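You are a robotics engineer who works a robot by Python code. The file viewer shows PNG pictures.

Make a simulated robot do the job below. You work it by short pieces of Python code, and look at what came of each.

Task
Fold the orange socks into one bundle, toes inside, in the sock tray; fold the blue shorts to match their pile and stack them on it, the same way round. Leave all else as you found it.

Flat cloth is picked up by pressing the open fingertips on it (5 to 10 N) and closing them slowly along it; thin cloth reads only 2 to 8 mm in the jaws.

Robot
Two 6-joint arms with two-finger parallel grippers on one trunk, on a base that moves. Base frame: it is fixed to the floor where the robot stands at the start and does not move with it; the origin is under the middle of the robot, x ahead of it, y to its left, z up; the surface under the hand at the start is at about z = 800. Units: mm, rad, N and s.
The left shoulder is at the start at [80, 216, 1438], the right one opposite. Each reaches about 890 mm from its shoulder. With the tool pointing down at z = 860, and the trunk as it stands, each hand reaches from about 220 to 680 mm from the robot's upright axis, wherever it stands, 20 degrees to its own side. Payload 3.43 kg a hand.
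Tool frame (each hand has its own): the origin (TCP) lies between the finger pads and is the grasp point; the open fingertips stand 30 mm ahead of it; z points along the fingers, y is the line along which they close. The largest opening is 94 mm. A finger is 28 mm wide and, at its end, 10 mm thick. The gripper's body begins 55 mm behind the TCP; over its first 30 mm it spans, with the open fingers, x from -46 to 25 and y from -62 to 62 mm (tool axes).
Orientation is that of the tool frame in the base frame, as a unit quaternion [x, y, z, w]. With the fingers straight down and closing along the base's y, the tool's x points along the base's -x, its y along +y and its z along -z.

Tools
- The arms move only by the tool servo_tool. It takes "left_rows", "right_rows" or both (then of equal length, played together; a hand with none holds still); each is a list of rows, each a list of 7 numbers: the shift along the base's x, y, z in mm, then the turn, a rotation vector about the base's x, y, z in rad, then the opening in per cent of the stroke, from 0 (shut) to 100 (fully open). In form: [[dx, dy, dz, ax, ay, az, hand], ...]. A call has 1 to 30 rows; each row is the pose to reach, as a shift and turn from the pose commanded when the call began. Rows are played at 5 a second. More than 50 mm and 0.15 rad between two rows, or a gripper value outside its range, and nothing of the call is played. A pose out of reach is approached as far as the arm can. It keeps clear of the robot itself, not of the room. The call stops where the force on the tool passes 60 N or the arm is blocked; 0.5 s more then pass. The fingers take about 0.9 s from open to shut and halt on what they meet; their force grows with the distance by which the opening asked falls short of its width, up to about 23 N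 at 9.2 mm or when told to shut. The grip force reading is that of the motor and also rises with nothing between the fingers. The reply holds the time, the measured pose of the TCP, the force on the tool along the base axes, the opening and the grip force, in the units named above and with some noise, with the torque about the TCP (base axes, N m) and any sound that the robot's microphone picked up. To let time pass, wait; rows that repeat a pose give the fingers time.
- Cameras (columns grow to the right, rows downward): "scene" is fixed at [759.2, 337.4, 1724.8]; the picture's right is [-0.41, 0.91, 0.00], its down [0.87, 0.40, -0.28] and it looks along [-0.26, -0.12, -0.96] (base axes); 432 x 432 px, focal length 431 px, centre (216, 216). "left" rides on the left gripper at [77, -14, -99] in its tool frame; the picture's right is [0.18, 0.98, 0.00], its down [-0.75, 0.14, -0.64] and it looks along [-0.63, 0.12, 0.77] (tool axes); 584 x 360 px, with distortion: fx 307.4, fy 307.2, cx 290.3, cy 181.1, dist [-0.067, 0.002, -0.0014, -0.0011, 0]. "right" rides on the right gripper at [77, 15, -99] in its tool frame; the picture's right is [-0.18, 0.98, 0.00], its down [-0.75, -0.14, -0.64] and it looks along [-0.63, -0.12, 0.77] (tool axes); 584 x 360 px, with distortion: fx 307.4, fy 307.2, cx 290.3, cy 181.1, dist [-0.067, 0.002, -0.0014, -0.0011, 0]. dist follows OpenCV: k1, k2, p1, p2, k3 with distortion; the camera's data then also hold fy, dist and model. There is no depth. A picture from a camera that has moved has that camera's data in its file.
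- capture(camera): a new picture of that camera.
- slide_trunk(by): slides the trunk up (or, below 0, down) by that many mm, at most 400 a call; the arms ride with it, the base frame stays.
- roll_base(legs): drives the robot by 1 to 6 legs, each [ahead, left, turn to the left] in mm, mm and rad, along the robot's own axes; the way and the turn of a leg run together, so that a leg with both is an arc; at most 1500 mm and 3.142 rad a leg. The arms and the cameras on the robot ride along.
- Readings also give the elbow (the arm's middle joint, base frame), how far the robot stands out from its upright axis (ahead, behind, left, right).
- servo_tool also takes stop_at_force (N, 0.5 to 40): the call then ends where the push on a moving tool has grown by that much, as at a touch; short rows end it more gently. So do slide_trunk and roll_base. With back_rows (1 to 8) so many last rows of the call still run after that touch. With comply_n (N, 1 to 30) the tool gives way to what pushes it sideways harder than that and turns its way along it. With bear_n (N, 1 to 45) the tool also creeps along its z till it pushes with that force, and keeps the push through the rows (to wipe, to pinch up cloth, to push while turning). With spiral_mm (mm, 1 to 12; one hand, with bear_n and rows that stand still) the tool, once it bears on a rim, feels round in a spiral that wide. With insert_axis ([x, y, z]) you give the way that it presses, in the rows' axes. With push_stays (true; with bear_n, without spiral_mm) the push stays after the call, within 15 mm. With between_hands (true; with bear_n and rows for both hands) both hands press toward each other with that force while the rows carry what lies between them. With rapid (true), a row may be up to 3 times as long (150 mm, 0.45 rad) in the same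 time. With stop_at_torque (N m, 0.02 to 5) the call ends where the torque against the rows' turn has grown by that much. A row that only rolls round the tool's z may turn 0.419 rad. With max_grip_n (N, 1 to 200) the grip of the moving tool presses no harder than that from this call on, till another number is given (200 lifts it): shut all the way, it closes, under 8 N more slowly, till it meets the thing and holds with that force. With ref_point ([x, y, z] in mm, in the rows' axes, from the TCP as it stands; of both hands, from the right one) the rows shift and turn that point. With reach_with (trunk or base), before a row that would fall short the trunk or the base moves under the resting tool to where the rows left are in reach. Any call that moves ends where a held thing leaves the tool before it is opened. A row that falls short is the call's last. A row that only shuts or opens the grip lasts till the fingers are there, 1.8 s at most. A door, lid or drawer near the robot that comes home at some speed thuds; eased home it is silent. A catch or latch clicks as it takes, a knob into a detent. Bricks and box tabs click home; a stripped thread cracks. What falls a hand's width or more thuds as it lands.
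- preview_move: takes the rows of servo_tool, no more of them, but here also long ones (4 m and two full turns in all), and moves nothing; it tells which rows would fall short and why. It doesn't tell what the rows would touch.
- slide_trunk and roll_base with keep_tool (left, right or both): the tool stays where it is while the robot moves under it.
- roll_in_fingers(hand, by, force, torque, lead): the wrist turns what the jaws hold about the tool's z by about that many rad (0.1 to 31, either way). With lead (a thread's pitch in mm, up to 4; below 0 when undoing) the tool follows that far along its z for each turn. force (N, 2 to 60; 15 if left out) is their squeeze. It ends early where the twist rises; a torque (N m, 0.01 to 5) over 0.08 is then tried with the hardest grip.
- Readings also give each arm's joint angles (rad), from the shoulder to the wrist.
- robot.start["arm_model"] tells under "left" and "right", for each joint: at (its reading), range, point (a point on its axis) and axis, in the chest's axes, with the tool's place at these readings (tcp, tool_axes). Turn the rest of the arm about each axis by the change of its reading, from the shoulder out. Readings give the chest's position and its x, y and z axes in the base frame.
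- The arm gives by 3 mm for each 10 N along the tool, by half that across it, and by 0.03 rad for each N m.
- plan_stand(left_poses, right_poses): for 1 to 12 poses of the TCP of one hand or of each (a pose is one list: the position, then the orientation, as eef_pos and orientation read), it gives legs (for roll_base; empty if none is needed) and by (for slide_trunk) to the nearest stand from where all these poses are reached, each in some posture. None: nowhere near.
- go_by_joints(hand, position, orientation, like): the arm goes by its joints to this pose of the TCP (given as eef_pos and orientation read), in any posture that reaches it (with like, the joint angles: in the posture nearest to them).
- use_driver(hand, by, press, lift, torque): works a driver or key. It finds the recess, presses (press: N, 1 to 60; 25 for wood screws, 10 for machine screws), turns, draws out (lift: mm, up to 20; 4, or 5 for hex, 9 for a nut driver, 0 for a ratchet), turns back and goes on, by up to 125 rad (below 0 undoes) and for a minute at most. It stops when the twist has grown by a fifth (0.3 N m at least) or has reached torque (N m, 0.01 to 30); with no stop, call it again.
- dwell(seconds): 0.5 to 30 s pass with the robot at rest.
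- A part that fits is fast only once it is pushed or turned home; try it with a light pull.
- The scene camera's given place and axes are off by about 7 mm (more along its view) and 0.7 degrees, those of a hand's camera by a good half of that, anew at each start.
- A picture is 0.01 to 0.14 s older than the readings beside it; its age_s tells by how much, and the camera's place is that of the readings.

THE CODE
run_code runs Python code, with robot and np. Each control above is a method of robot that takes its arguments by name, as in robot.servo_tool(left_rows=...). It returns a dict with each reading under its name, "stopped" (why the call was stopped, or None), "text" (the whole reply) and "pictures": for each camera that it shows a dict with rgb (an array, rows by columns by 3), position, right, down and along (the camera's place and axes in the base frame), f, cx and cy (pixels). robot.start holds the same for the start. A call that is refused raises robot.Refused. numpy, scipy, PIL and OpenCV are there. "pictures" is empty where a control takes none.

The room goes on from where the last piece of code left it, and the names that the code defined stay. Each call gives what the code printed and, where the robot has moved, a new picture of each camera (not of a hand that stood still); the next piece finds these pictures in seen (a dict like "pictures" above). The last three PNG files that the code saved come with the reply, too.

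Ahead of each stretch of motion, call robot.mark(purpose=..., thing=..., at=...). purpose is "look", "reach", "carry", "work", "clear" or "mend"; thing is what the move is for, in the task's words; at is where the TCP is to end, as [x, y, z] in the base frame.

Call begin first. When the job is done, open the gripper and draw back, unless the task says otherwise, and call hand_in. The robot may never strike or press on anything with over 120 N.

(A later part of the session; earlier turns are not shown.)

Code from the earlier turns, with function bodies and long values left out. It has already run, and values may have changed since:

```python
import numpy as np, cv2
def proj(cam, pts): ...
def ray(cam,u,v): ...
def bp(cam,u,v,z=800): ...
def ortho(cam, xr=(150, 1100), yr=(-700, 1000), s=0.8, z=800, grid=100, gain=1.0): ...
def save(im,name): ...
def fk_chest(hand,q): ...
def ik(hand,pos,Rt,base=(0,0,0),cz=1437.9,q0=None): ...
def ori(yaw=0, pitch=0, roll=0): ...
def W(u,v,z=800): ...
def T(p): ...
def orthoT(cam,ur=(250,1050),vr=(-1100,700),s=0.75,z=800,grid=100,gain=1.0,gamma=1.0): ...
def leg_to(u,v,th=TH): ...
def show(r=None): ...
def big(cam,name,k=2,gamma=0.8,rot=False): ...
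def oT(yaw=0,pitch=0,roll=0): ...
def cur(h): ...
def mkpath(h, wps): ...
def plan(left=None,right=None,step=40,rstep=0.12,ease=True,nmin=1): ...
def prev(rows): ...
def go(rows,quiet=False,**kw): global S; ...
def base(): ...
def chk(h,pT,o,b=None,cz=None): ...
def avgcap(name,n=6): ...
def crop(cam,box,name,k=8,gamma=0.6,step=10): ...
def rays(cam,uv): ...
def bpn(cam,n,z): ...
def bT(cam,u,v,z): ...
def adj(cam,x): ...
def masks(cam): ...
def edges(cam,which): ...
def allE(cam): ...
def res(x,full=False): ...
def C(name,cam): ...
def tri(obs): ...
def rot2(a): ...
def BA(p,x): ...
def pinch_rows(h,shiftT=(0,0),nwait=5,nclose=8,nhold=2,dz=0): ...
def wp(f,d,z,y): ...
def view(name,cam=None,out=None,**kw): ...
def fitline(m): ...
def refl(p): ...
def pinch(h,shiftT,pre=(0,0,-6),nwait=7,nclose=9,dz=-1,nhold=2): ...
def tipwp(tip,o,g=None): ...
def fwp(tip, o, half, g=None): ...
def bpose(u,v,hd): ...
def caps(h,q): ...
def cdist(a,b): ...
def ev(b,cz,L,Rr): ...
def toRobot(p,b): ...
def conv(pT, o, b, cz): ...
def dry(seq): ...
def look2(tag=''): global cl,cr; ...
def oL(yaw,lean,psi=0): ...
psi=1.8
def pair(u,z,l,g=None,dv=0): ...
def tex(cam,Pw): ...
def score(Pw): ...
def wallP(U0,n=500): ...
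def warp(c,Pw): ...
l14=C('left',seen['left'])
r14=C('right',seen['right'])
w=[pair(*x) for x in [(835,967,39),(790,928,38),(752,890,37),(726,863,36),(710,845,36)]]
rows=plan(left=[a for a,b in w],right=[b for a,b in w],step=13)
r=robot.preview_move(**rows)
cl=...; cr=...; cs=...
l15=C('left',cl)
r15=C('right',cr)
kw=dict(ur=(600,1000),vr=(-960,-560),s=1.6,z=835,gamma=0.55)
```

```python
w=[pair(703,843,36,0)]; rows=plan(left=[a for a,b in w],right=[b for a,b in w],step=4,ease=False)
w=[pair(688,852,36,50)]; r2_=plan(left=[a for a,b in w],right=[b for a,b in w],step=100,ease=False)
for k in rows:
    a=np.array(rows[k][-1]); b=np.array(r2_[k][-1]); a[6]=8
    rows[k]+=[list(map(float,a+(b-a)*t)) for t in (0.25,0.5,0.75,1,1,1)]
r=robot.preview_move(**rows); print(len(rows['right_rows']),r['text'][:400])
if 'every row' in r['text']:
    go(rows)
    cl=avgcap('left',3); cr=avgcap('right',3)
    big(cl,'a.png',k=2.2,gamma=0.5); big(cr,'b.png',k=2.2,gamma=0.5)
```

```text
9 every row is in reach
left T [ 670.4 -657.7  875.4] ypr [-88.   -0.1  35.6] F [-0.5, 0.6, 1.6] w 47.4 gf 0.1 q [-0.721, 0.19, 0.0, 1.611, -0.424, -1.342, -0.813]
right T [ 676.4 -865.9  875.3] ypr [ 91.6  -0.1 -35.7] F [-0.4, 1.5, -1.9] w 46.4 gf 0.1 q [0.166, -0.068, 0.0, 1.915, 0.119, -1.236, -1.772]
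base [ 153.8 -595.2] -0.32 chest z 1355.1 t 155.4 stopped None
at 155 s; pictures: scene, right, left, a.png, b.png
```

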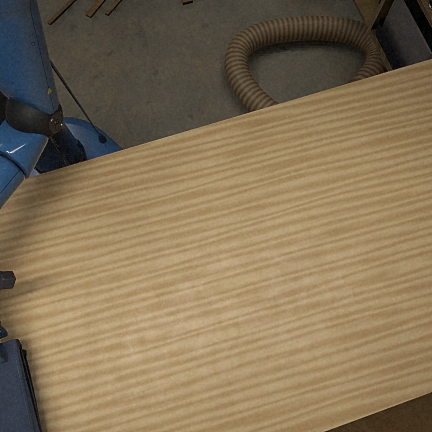

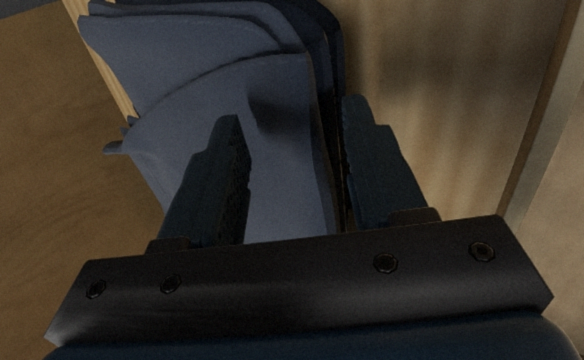

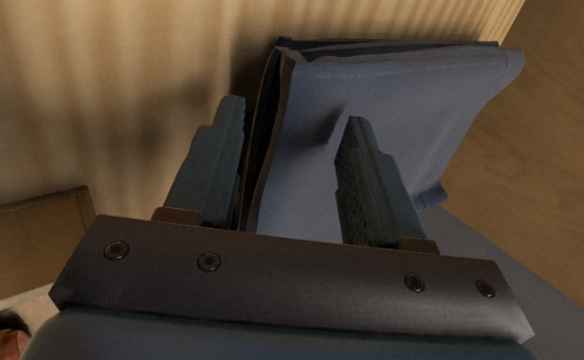

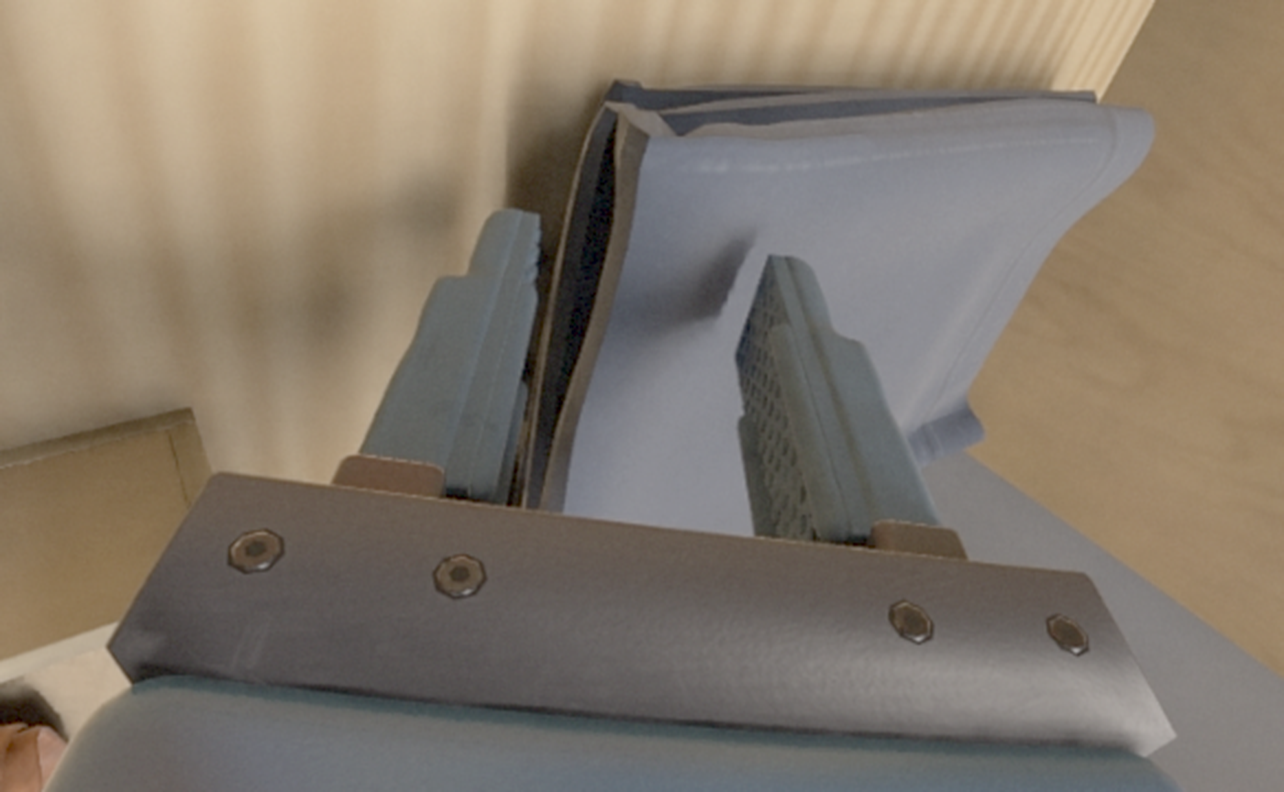

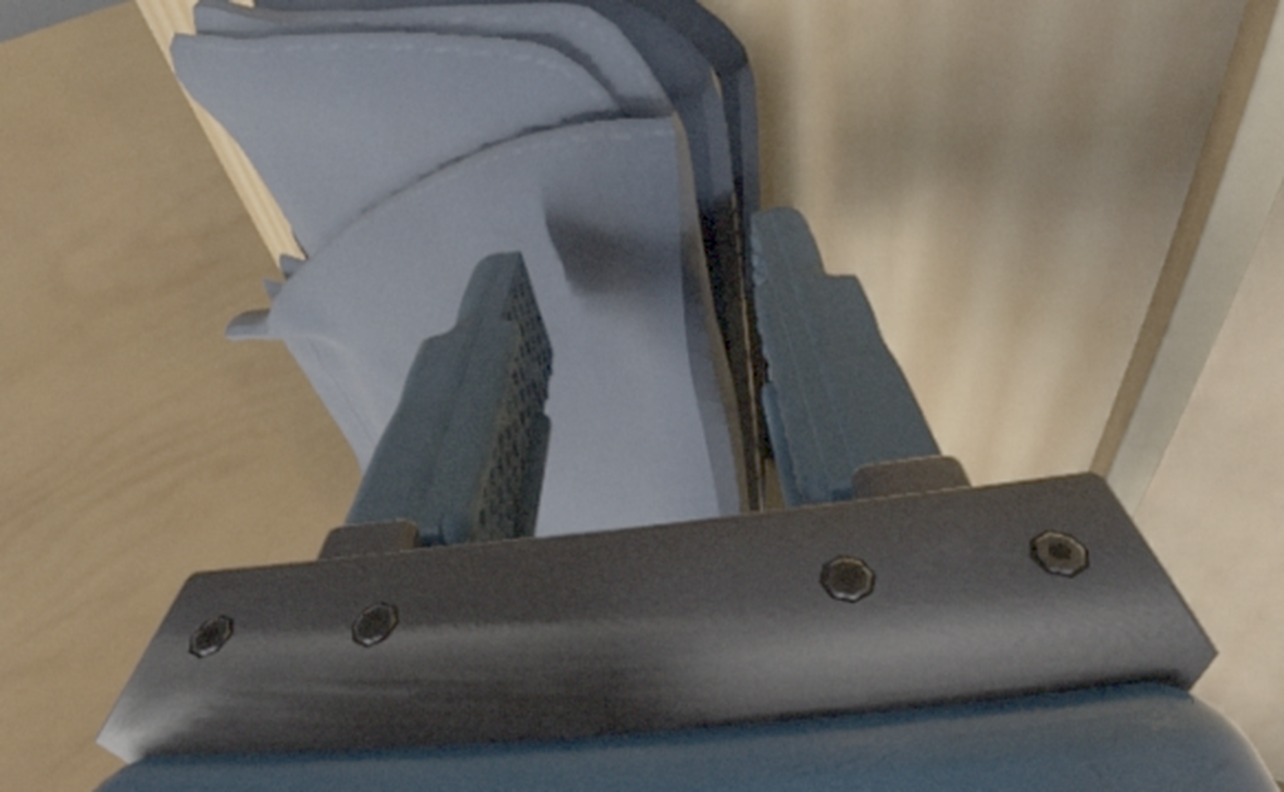

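```python
robot.mark(purpose='clear',thing='blue shorts on their pile',at=W(770,-590,995).round().tolist())
Lw=[((652,-657,902),oL(-90,34,psi),55),((690,-625,960),oL(-90,24,psi),85),((770,-595,995),oL(-90,14,0),100)]
Rw=[((658,-866,902),oL(90,34,psi),55),((695,-895,960),oL(90,24,psi),85),((770,-935,995),oL(90,14,0),100)]
rows=plan(left=Lw,right=Rw,step=25)
r=robot.preview_move(**rows); print(len(rows['right_rows']),r['text'][:400])
if 'every row' in r['text']:
    go(rows)
    cl=avgcap('left',6); cr=avgcap('right',6); P16={'left':cl,'right':cr}
    big(cl,'a.png',k=2.2,gamma=0.5); big(cr,'b.png',k=2.2,gamma=0.5)
    kw=dict(ur=(620,1020),vr=(-970,-570),s=1.7,z=840,gamma=0.55)
    save(np.hstack([view('left',cl,**kw),view('right',cr,**kw)]),'c.png')
```

```text
10 every row is in reach
left T [ 770.4 -594.7  994.1] ypr [-89.9   0.4  14. ] F [-1.1, 0.4, 2.1] w 92.2 gf 0.1 q [-0.407, 0.592, 0.0, 1.475, -0.094, -1.838, -1.194]
right T [ 770.9 -935.2  993.9] ypr [ 90.1   0.2 -13.7] F [0.4, 1.3, 0.8] w 92.5 gf 0.0 q [0.243, 0.524, 0.0, 1.595, 0.065, -1.887, -1.789]
base [ 153.6 -595.2] -0.32 chest z 1355.0 t 158.3 stopped None
at 158 s; pictures: scene, right, left, a.png, b.png, c.png
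```

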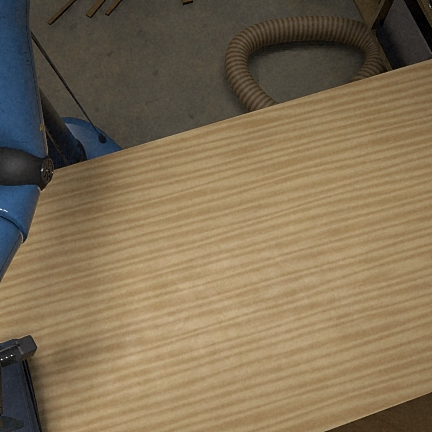

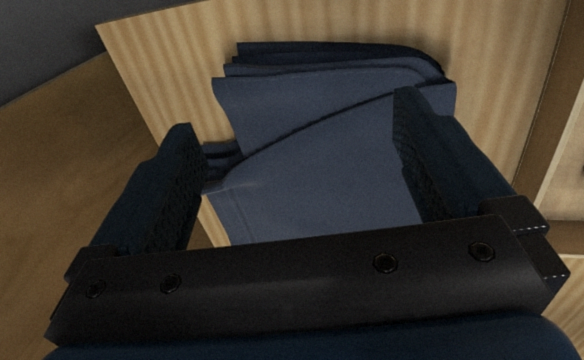

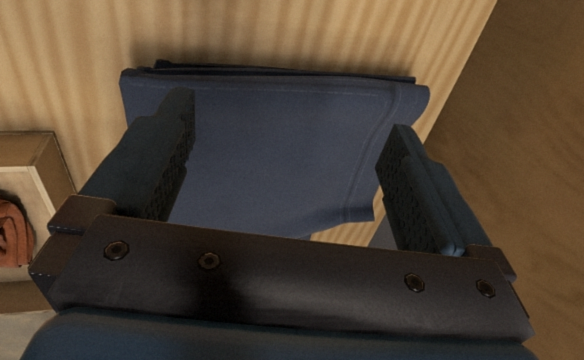

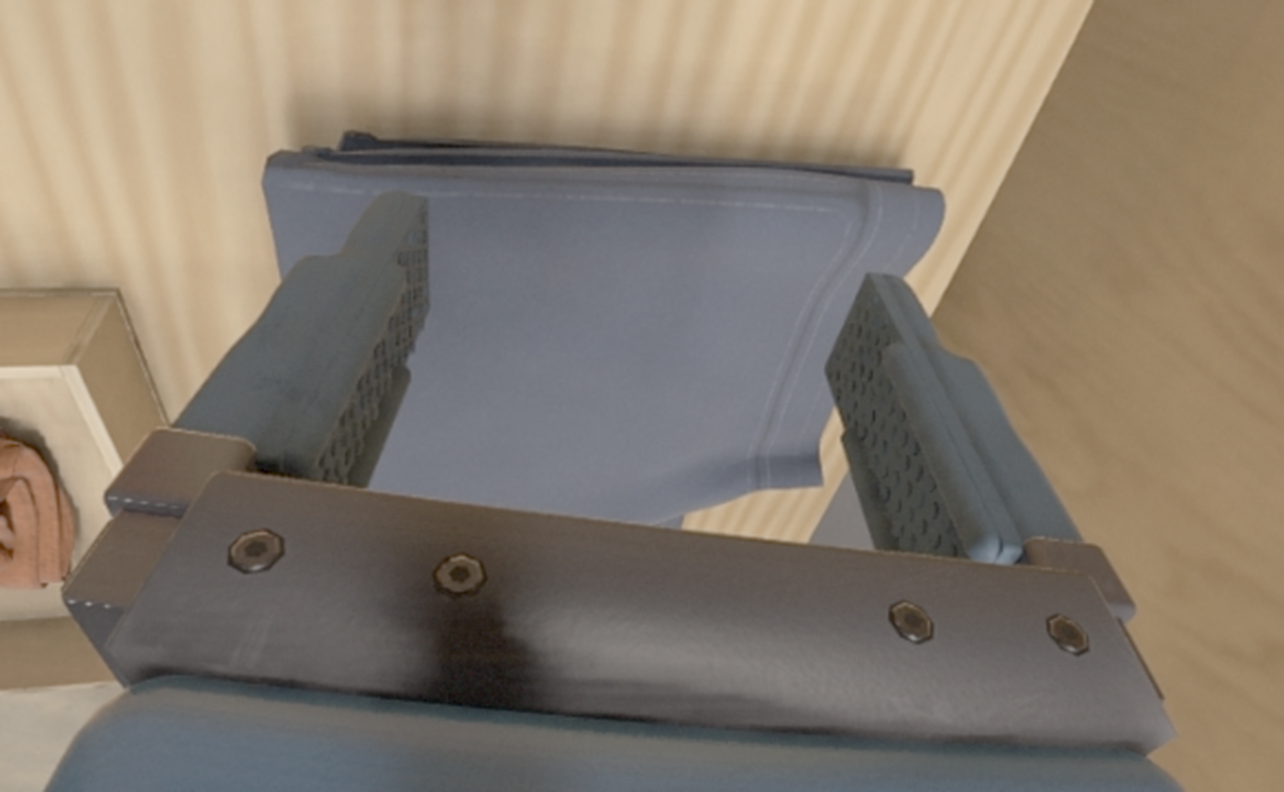

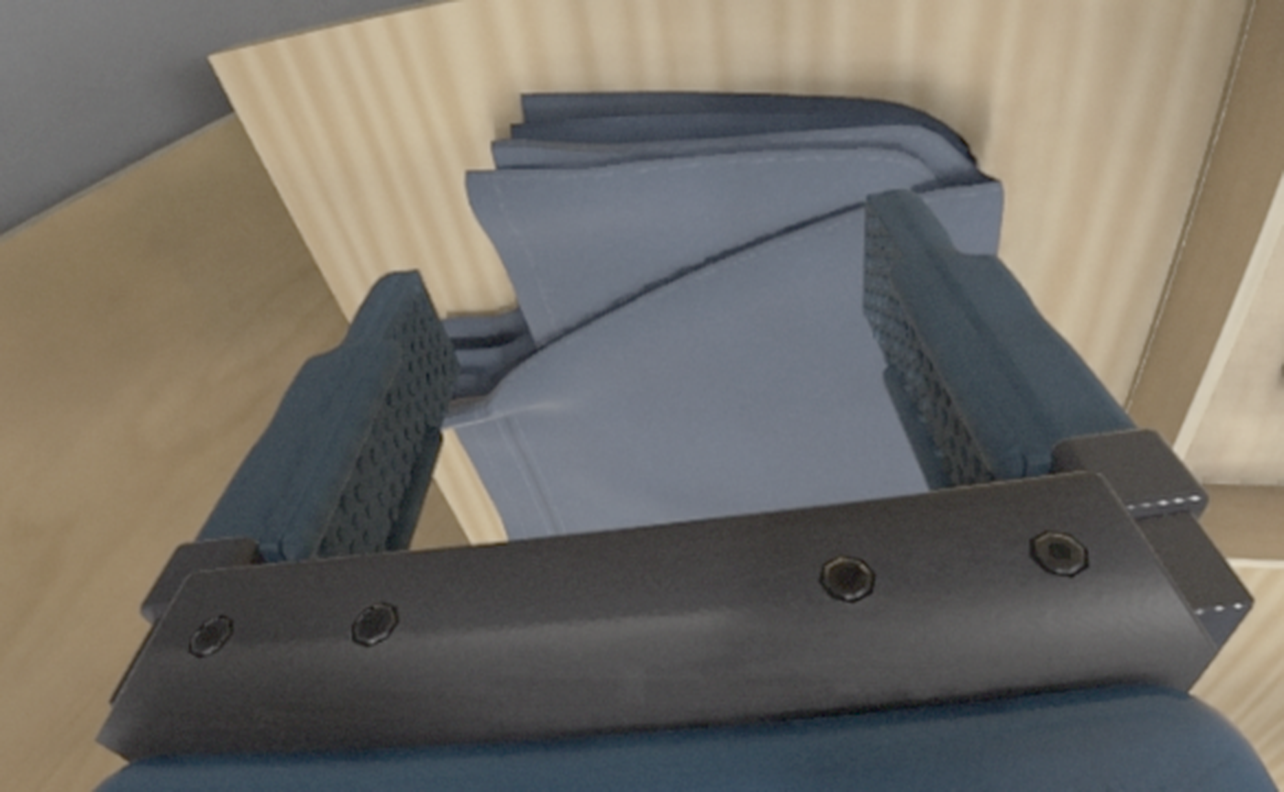

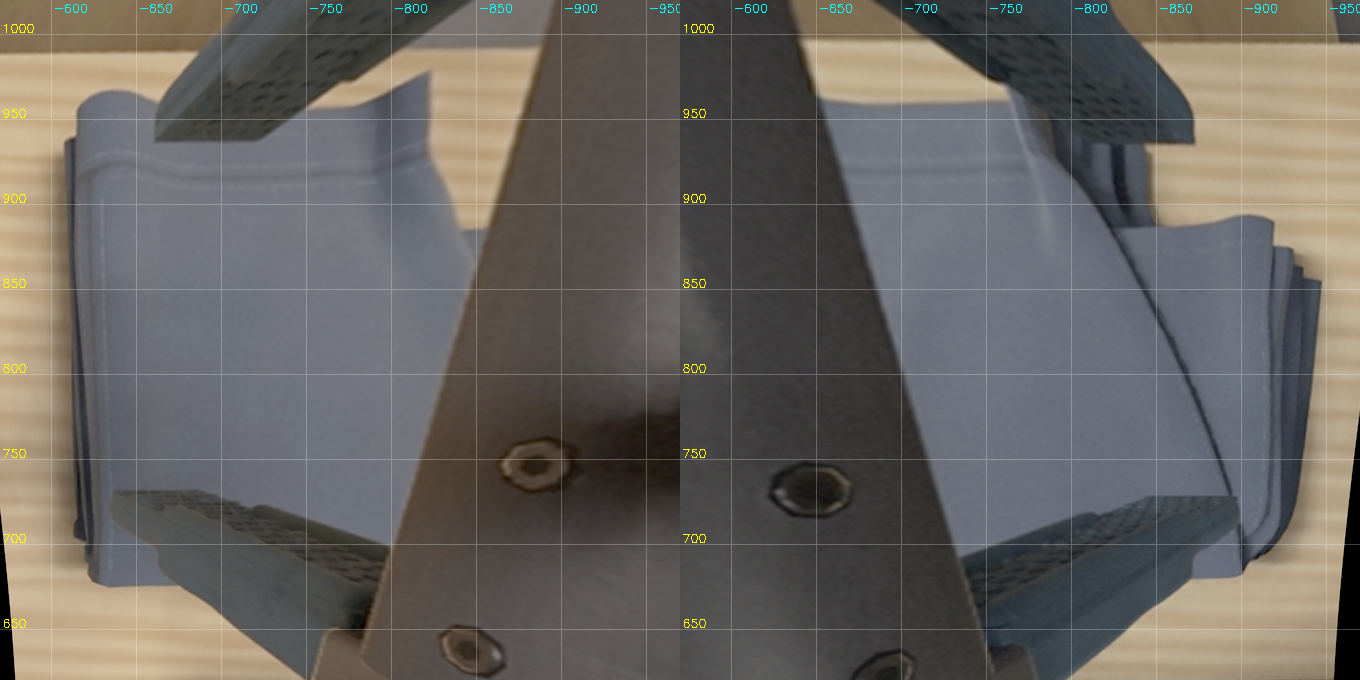

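```python
l16=C('left',cl); r16=C('right',cr)
print('curl corner',tri([(l16,(373.5,221)),(l15,(443,201)),(r15,(108,157))]),tri([(l16,(373.5,221)),(r16,(201,194))]))
print('fold left',[bT(l16,121,76,z) for z in (835,842)],'fold right',[bT(r16,455,84,z) for z in (835,842)])
print('hems',bT(r16,212,79,838),bT(r16,224,64,832),'pile hems now',bT(r16,232,57,822),bT(r16,238,43,808))
print('pile low near-left',bT(l16,157,61,810),'waist left',bT(l16,428,88,850))
b=base()
for l in (24,28,32): print(l,chk('right',*tipwp((932,-790,838),oL(90,l))[:2]))
```

```text
curl corner (array([ 955. , -788.3,  867.4]), [4.1, 4.8, 3.3]) (array([ 947.2, -787.9,  866.5]), [3.3, 3.3])
fold left [array([ 676.3, -630.6,  835. ]), array([ 677.8, -627.4,  842. ])] fold right [array([ 681. , -896.3,  835. ]), array([ 682.4, -899.6,  842. ])]
hems [ 891.3 -916.7  838. ] [ 877.4 -927.4  832. ] pile hems now [ 872.6 -929.6  822. ] [ 869.7 -937.5  808. ]
pile low near-left [ 701.4 -626.5  810. ] waist left [ 949.3 -613.4  850. ]
24 (array([-0.04,  0.86,  0.  ,  0.52, -0.02, -0.97, -1.53]), np.float64(0.0))
28 (array([-0.04,  0.77,  0.  ,  0.67, -0.02, -0.96, -1.53]), np.float64(0.0))
32 (array([-0.04,  0.7 ,  0.  ,  0.78, -0.02, -0.92, -1.52]), np.float64(0.0))
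at 158 s; pictures: none, as the robot has not moved
```

```python
Rw=[tipwp((880,-800,915),oL(90,25),10),tipwp((928,-755,870),oL(90,28),0),tipwp((931,-755,848),oL(90,28),0),tipwp((931,-792,843),oL(90,28),0)]
Lw=[((660,-500,975),oL(-70,16),100),((600,-440,960),oL(-55,15),100),((585,-425,955),oL(-50,15),100),((570,-410,950),oL(-45,15),100)]
rows=plan(left=Lw,right=Rw,step=22)
r=robot.preview_move(**rows); print(len(rows['right_rows']),r['text'][:400])
if 'every row' in r['text']:
    robot.mark(purpose='work',thing='waistband corner of the blue shorts',at=W(917,-792,868).round().tolist())
    go(rows)
    go(dict(right_rows=[[0,0,-3,0,0,0,0]]*10),bear_n=5)
    robot.mark(purpose='clear',thing='blue shorts on their pile',at=W(790,-900,990).round().tolist())
    rows=plan(right=[tipwp((925,-795,870),oL(90,28),0),((850,-850,955),oL(90,20),70),((790,-900,990),oL(90,14),100)],step=25)
    go(rows)
    cr=avgcap('right',6); P17={'right':cr}; big(cr,'b.png',k=2.2,gamma=0.5)
```

```text
16 every row is in reach
left T [ 569.8 -409.9  950.2] ypr [-45.9  10.6  10.8] F [0.0, 0.0, 1.6] w 92.2 gf 0.1 q [-0.098, -0.087, 0.0, 2.29, -0.03, -1.939, -0.698]
right T [ 916.5 -790.4  870.1] ypr [ 89.9  -0.  -28.1] F [-2.2, 2.3, 1.2] w 0.0 gf 17.5 q [-0.042, 0.749, 0.0, 0.738, -0.024, -0.997, -1.52]
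base [ 153.6 -595.2] -0.32 chest z 1355.1 t 162.0 stopped None
left T [ 569.2 -410.3  950.5] ypr [-45.9  10.6  10.9] F [-0.1, 0.2, 1.6] w 92.2 gf 0.0 q [-0.098, -0.087, 0.0, 2.288, -0.031, -1.939, -0.698]
right T [ 917.  -791.   868.4] ypr [ 89.8  -0.2 -28.1] F [-1.6, 0.7, 4.3] w 0.0 gf 18.6 q [-0.042, 0.756, 0.0, 0.716, -0.024, -0.983, -1.52]
base [ 153.7 -595.2] -0.32 chest z 1355.1 t 164.1 stopped None
left T [ 570.  -410.5  950.2] ypr [-45.9  10.5  10.9] F [0.7, 0.4, 1.2] w 92.2 gf 0.1 q [-0.098, -0.087, 0.0, 2.288, -0.03, -1.939, -0.698]
right T [ 790.5 -900.5  987.4] ypr [ 90.3   0.  -14. ] F [-0.8, 0.2, -1.2] w 93.8 gf 0.0 q [0.168, 0.543, 0.0, 1.538, 0.044, -1.838, -1.73]
base [ 153.6 -595.2] -0.32 chest z 1355.1 t 166.6 stopped None
at 167 s; pictures: scene, right, left, b.png
```

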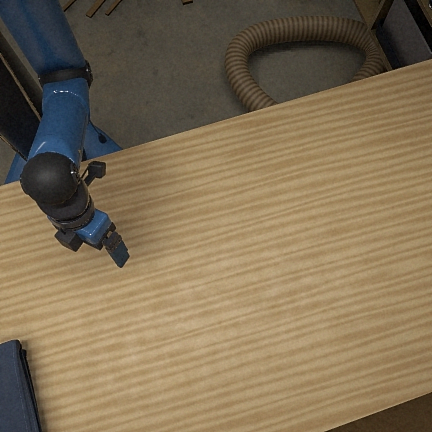

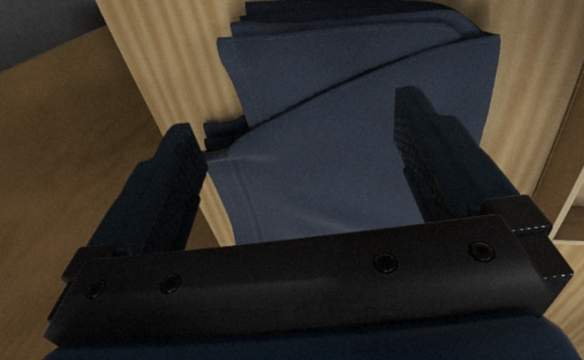

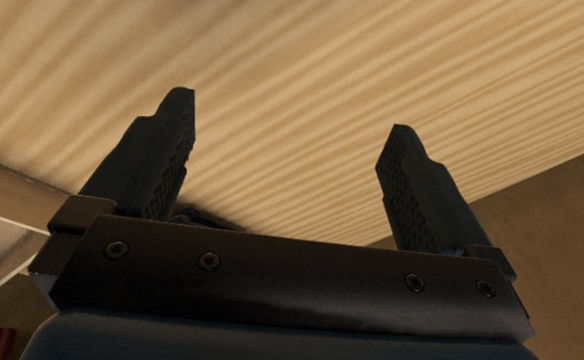

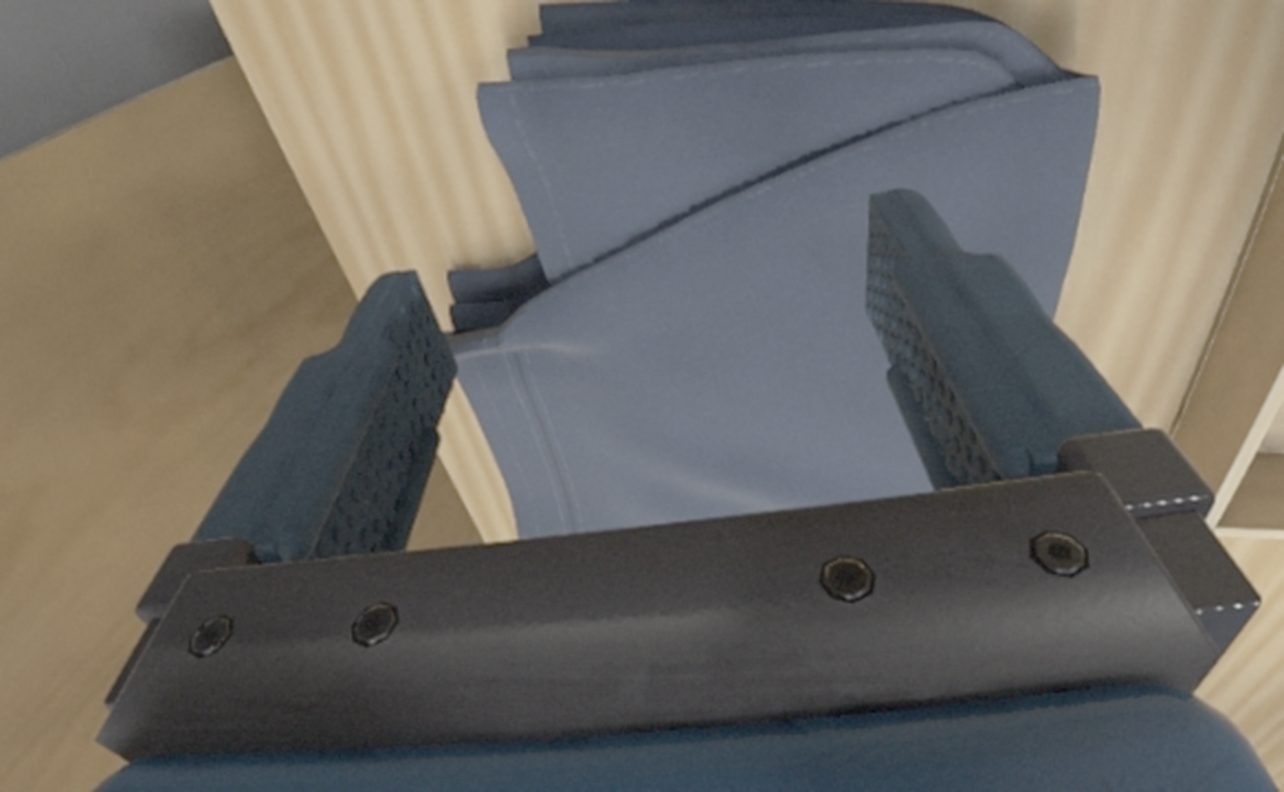

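```python
rows=plan(right=[((470,-890,1025),oL(90,32),100)],step=35)
r=robot.preview_move(**rows); print(len(rows['right_rows']),r['text'][:400])
if 'every row' in r['text']:
    robot.mark(purpose='clear',thing='blue shorts on their pile',at=W(470,-890,1025).round().tolist())
    go(rows)
    cr=avgcap('right',6); big(cr,'b.png',k=2.4,gamma=0.6)
    view('right',cr,out='c.png',ur=(330,1000),vr=(-1000,-580),s=1.5,z=835,gamma=0.6)
```

```text
11 right hand would fall short: row 9, 10, 11 (row 9: joint 3 at its end (1 is at the shoulder); short by 17.0 mm and 0.017 rad; no clear posture reaches the last pose from here; it does with the base 0.0 mm ahead and 100.0 to the left; with reach_with the robot looks for a place from which the rows are in reach)
at 167 s; pictures: scene
```

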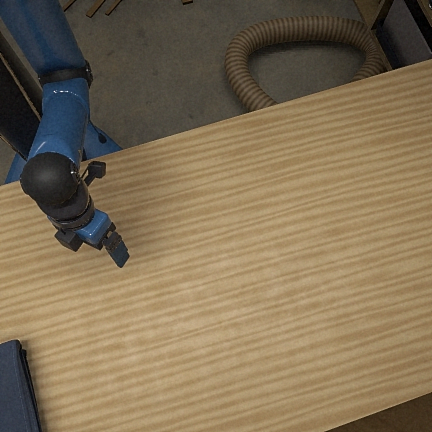

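```python
rows=plan(right=[((560,-900,1005),oL(90,24),100)],step=35)
r=robot.preview_move(**rows); print(len(rows['right_rows']),r['text'][:400])
if 'every row' in r['text']:
    robot.mark(purpose='clear',thing='blue shorts on their pile',at=W(560,-900,1005).round().tolist())
    go(rows)
    cr=avgcap('right',6); big(cr,'b.png',k=2.4,gamma=0.6)
    view('right',cr,out='c.png',ur=(330,1000),vr=(-1000,-580),s=1.5,z=835,gamma=0.6)
```

```text
8 every row is in reach
left T [ 569.9 -410.4  950.3] ypr [-45.9  10.5  10.9] F [0.4, -0.1, 1.3] w 92.2 gf 0.0 q [-0.098, -0.087, 0.0, 2.288, -0.03, -1.939, -0.698]
right T [ 559.6 -900.  1005.2] ypr [ 89.8   0.2 -23.9] F [-1.1, 1.4, -0.3] w 93.8 gf 0.0 q [0.34, -0.075, 0.0, 2.443, 0.15, -1.97, -1.822]
base [ 153.6 -595.2] -0.32 chest z 1355.1 t 168.6 stopped None
at 169 s; pictures: scene, right, b.png, c.png
```

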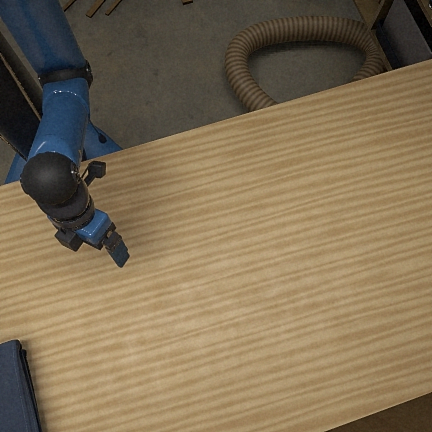

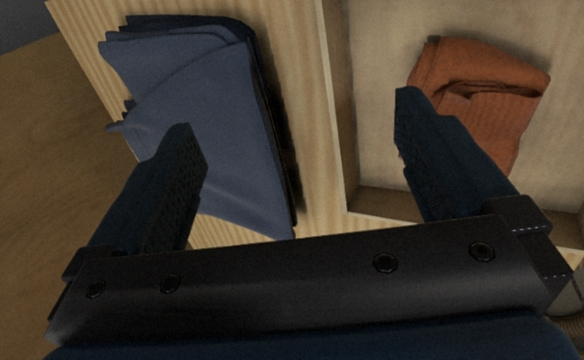

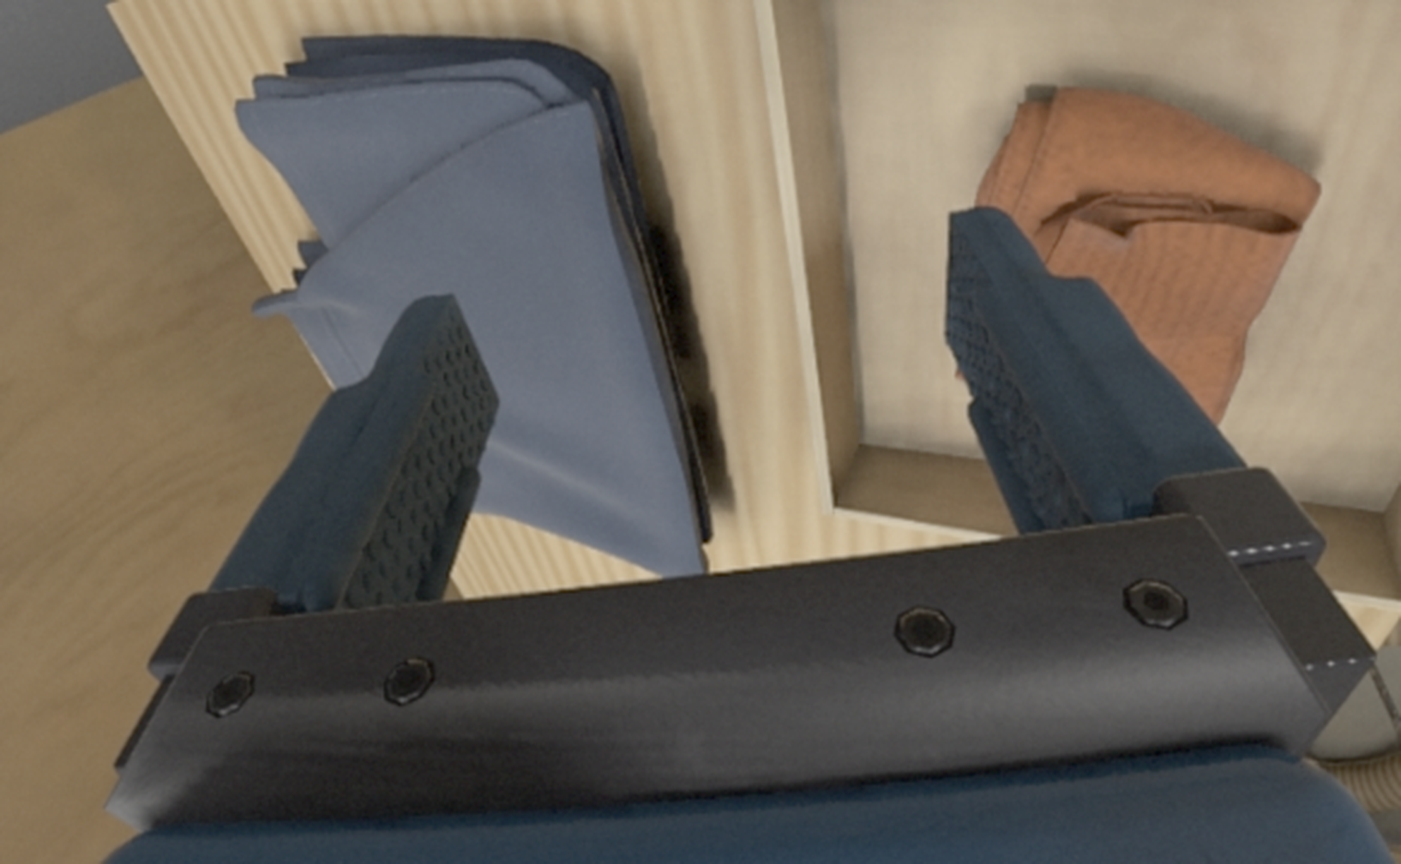

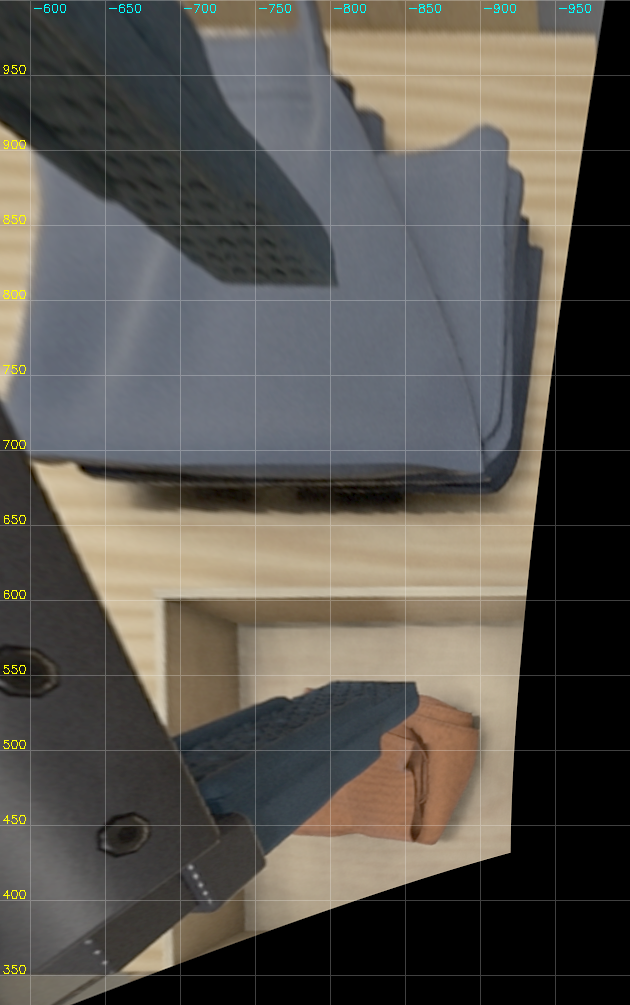

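```python
crop(cr,(385,20,570,190),'a.png',k=7,gamma=0.6);
```

```text
at 169 s; pictures: a.png
```

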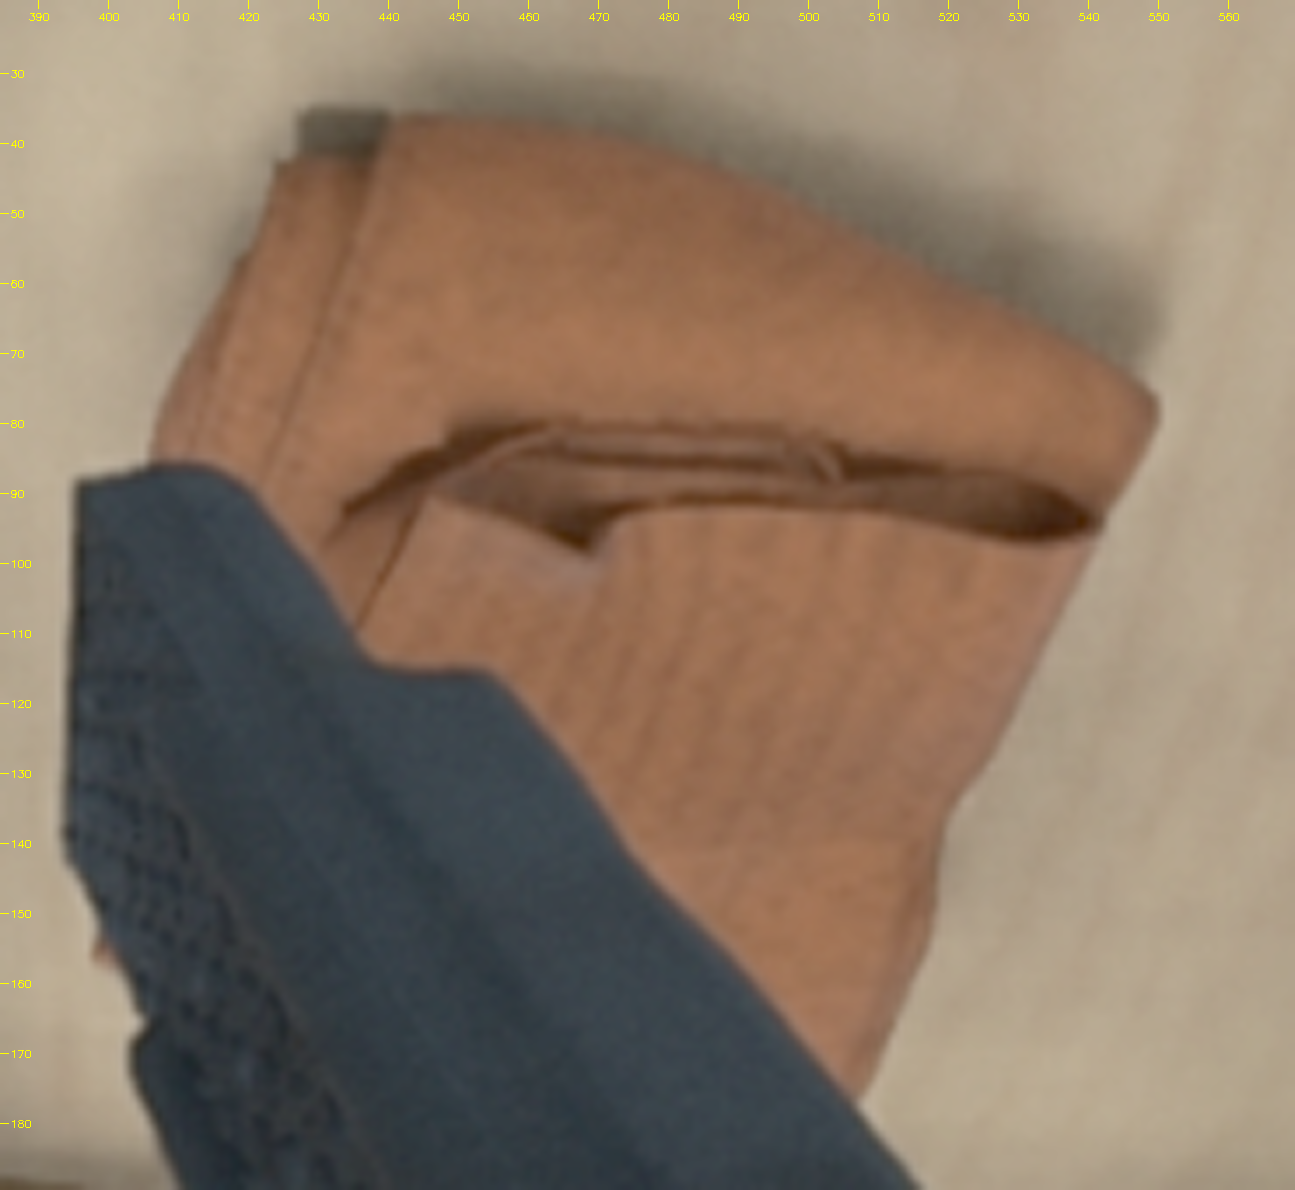

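Request:
hand_in()

```text
Handed in.
```

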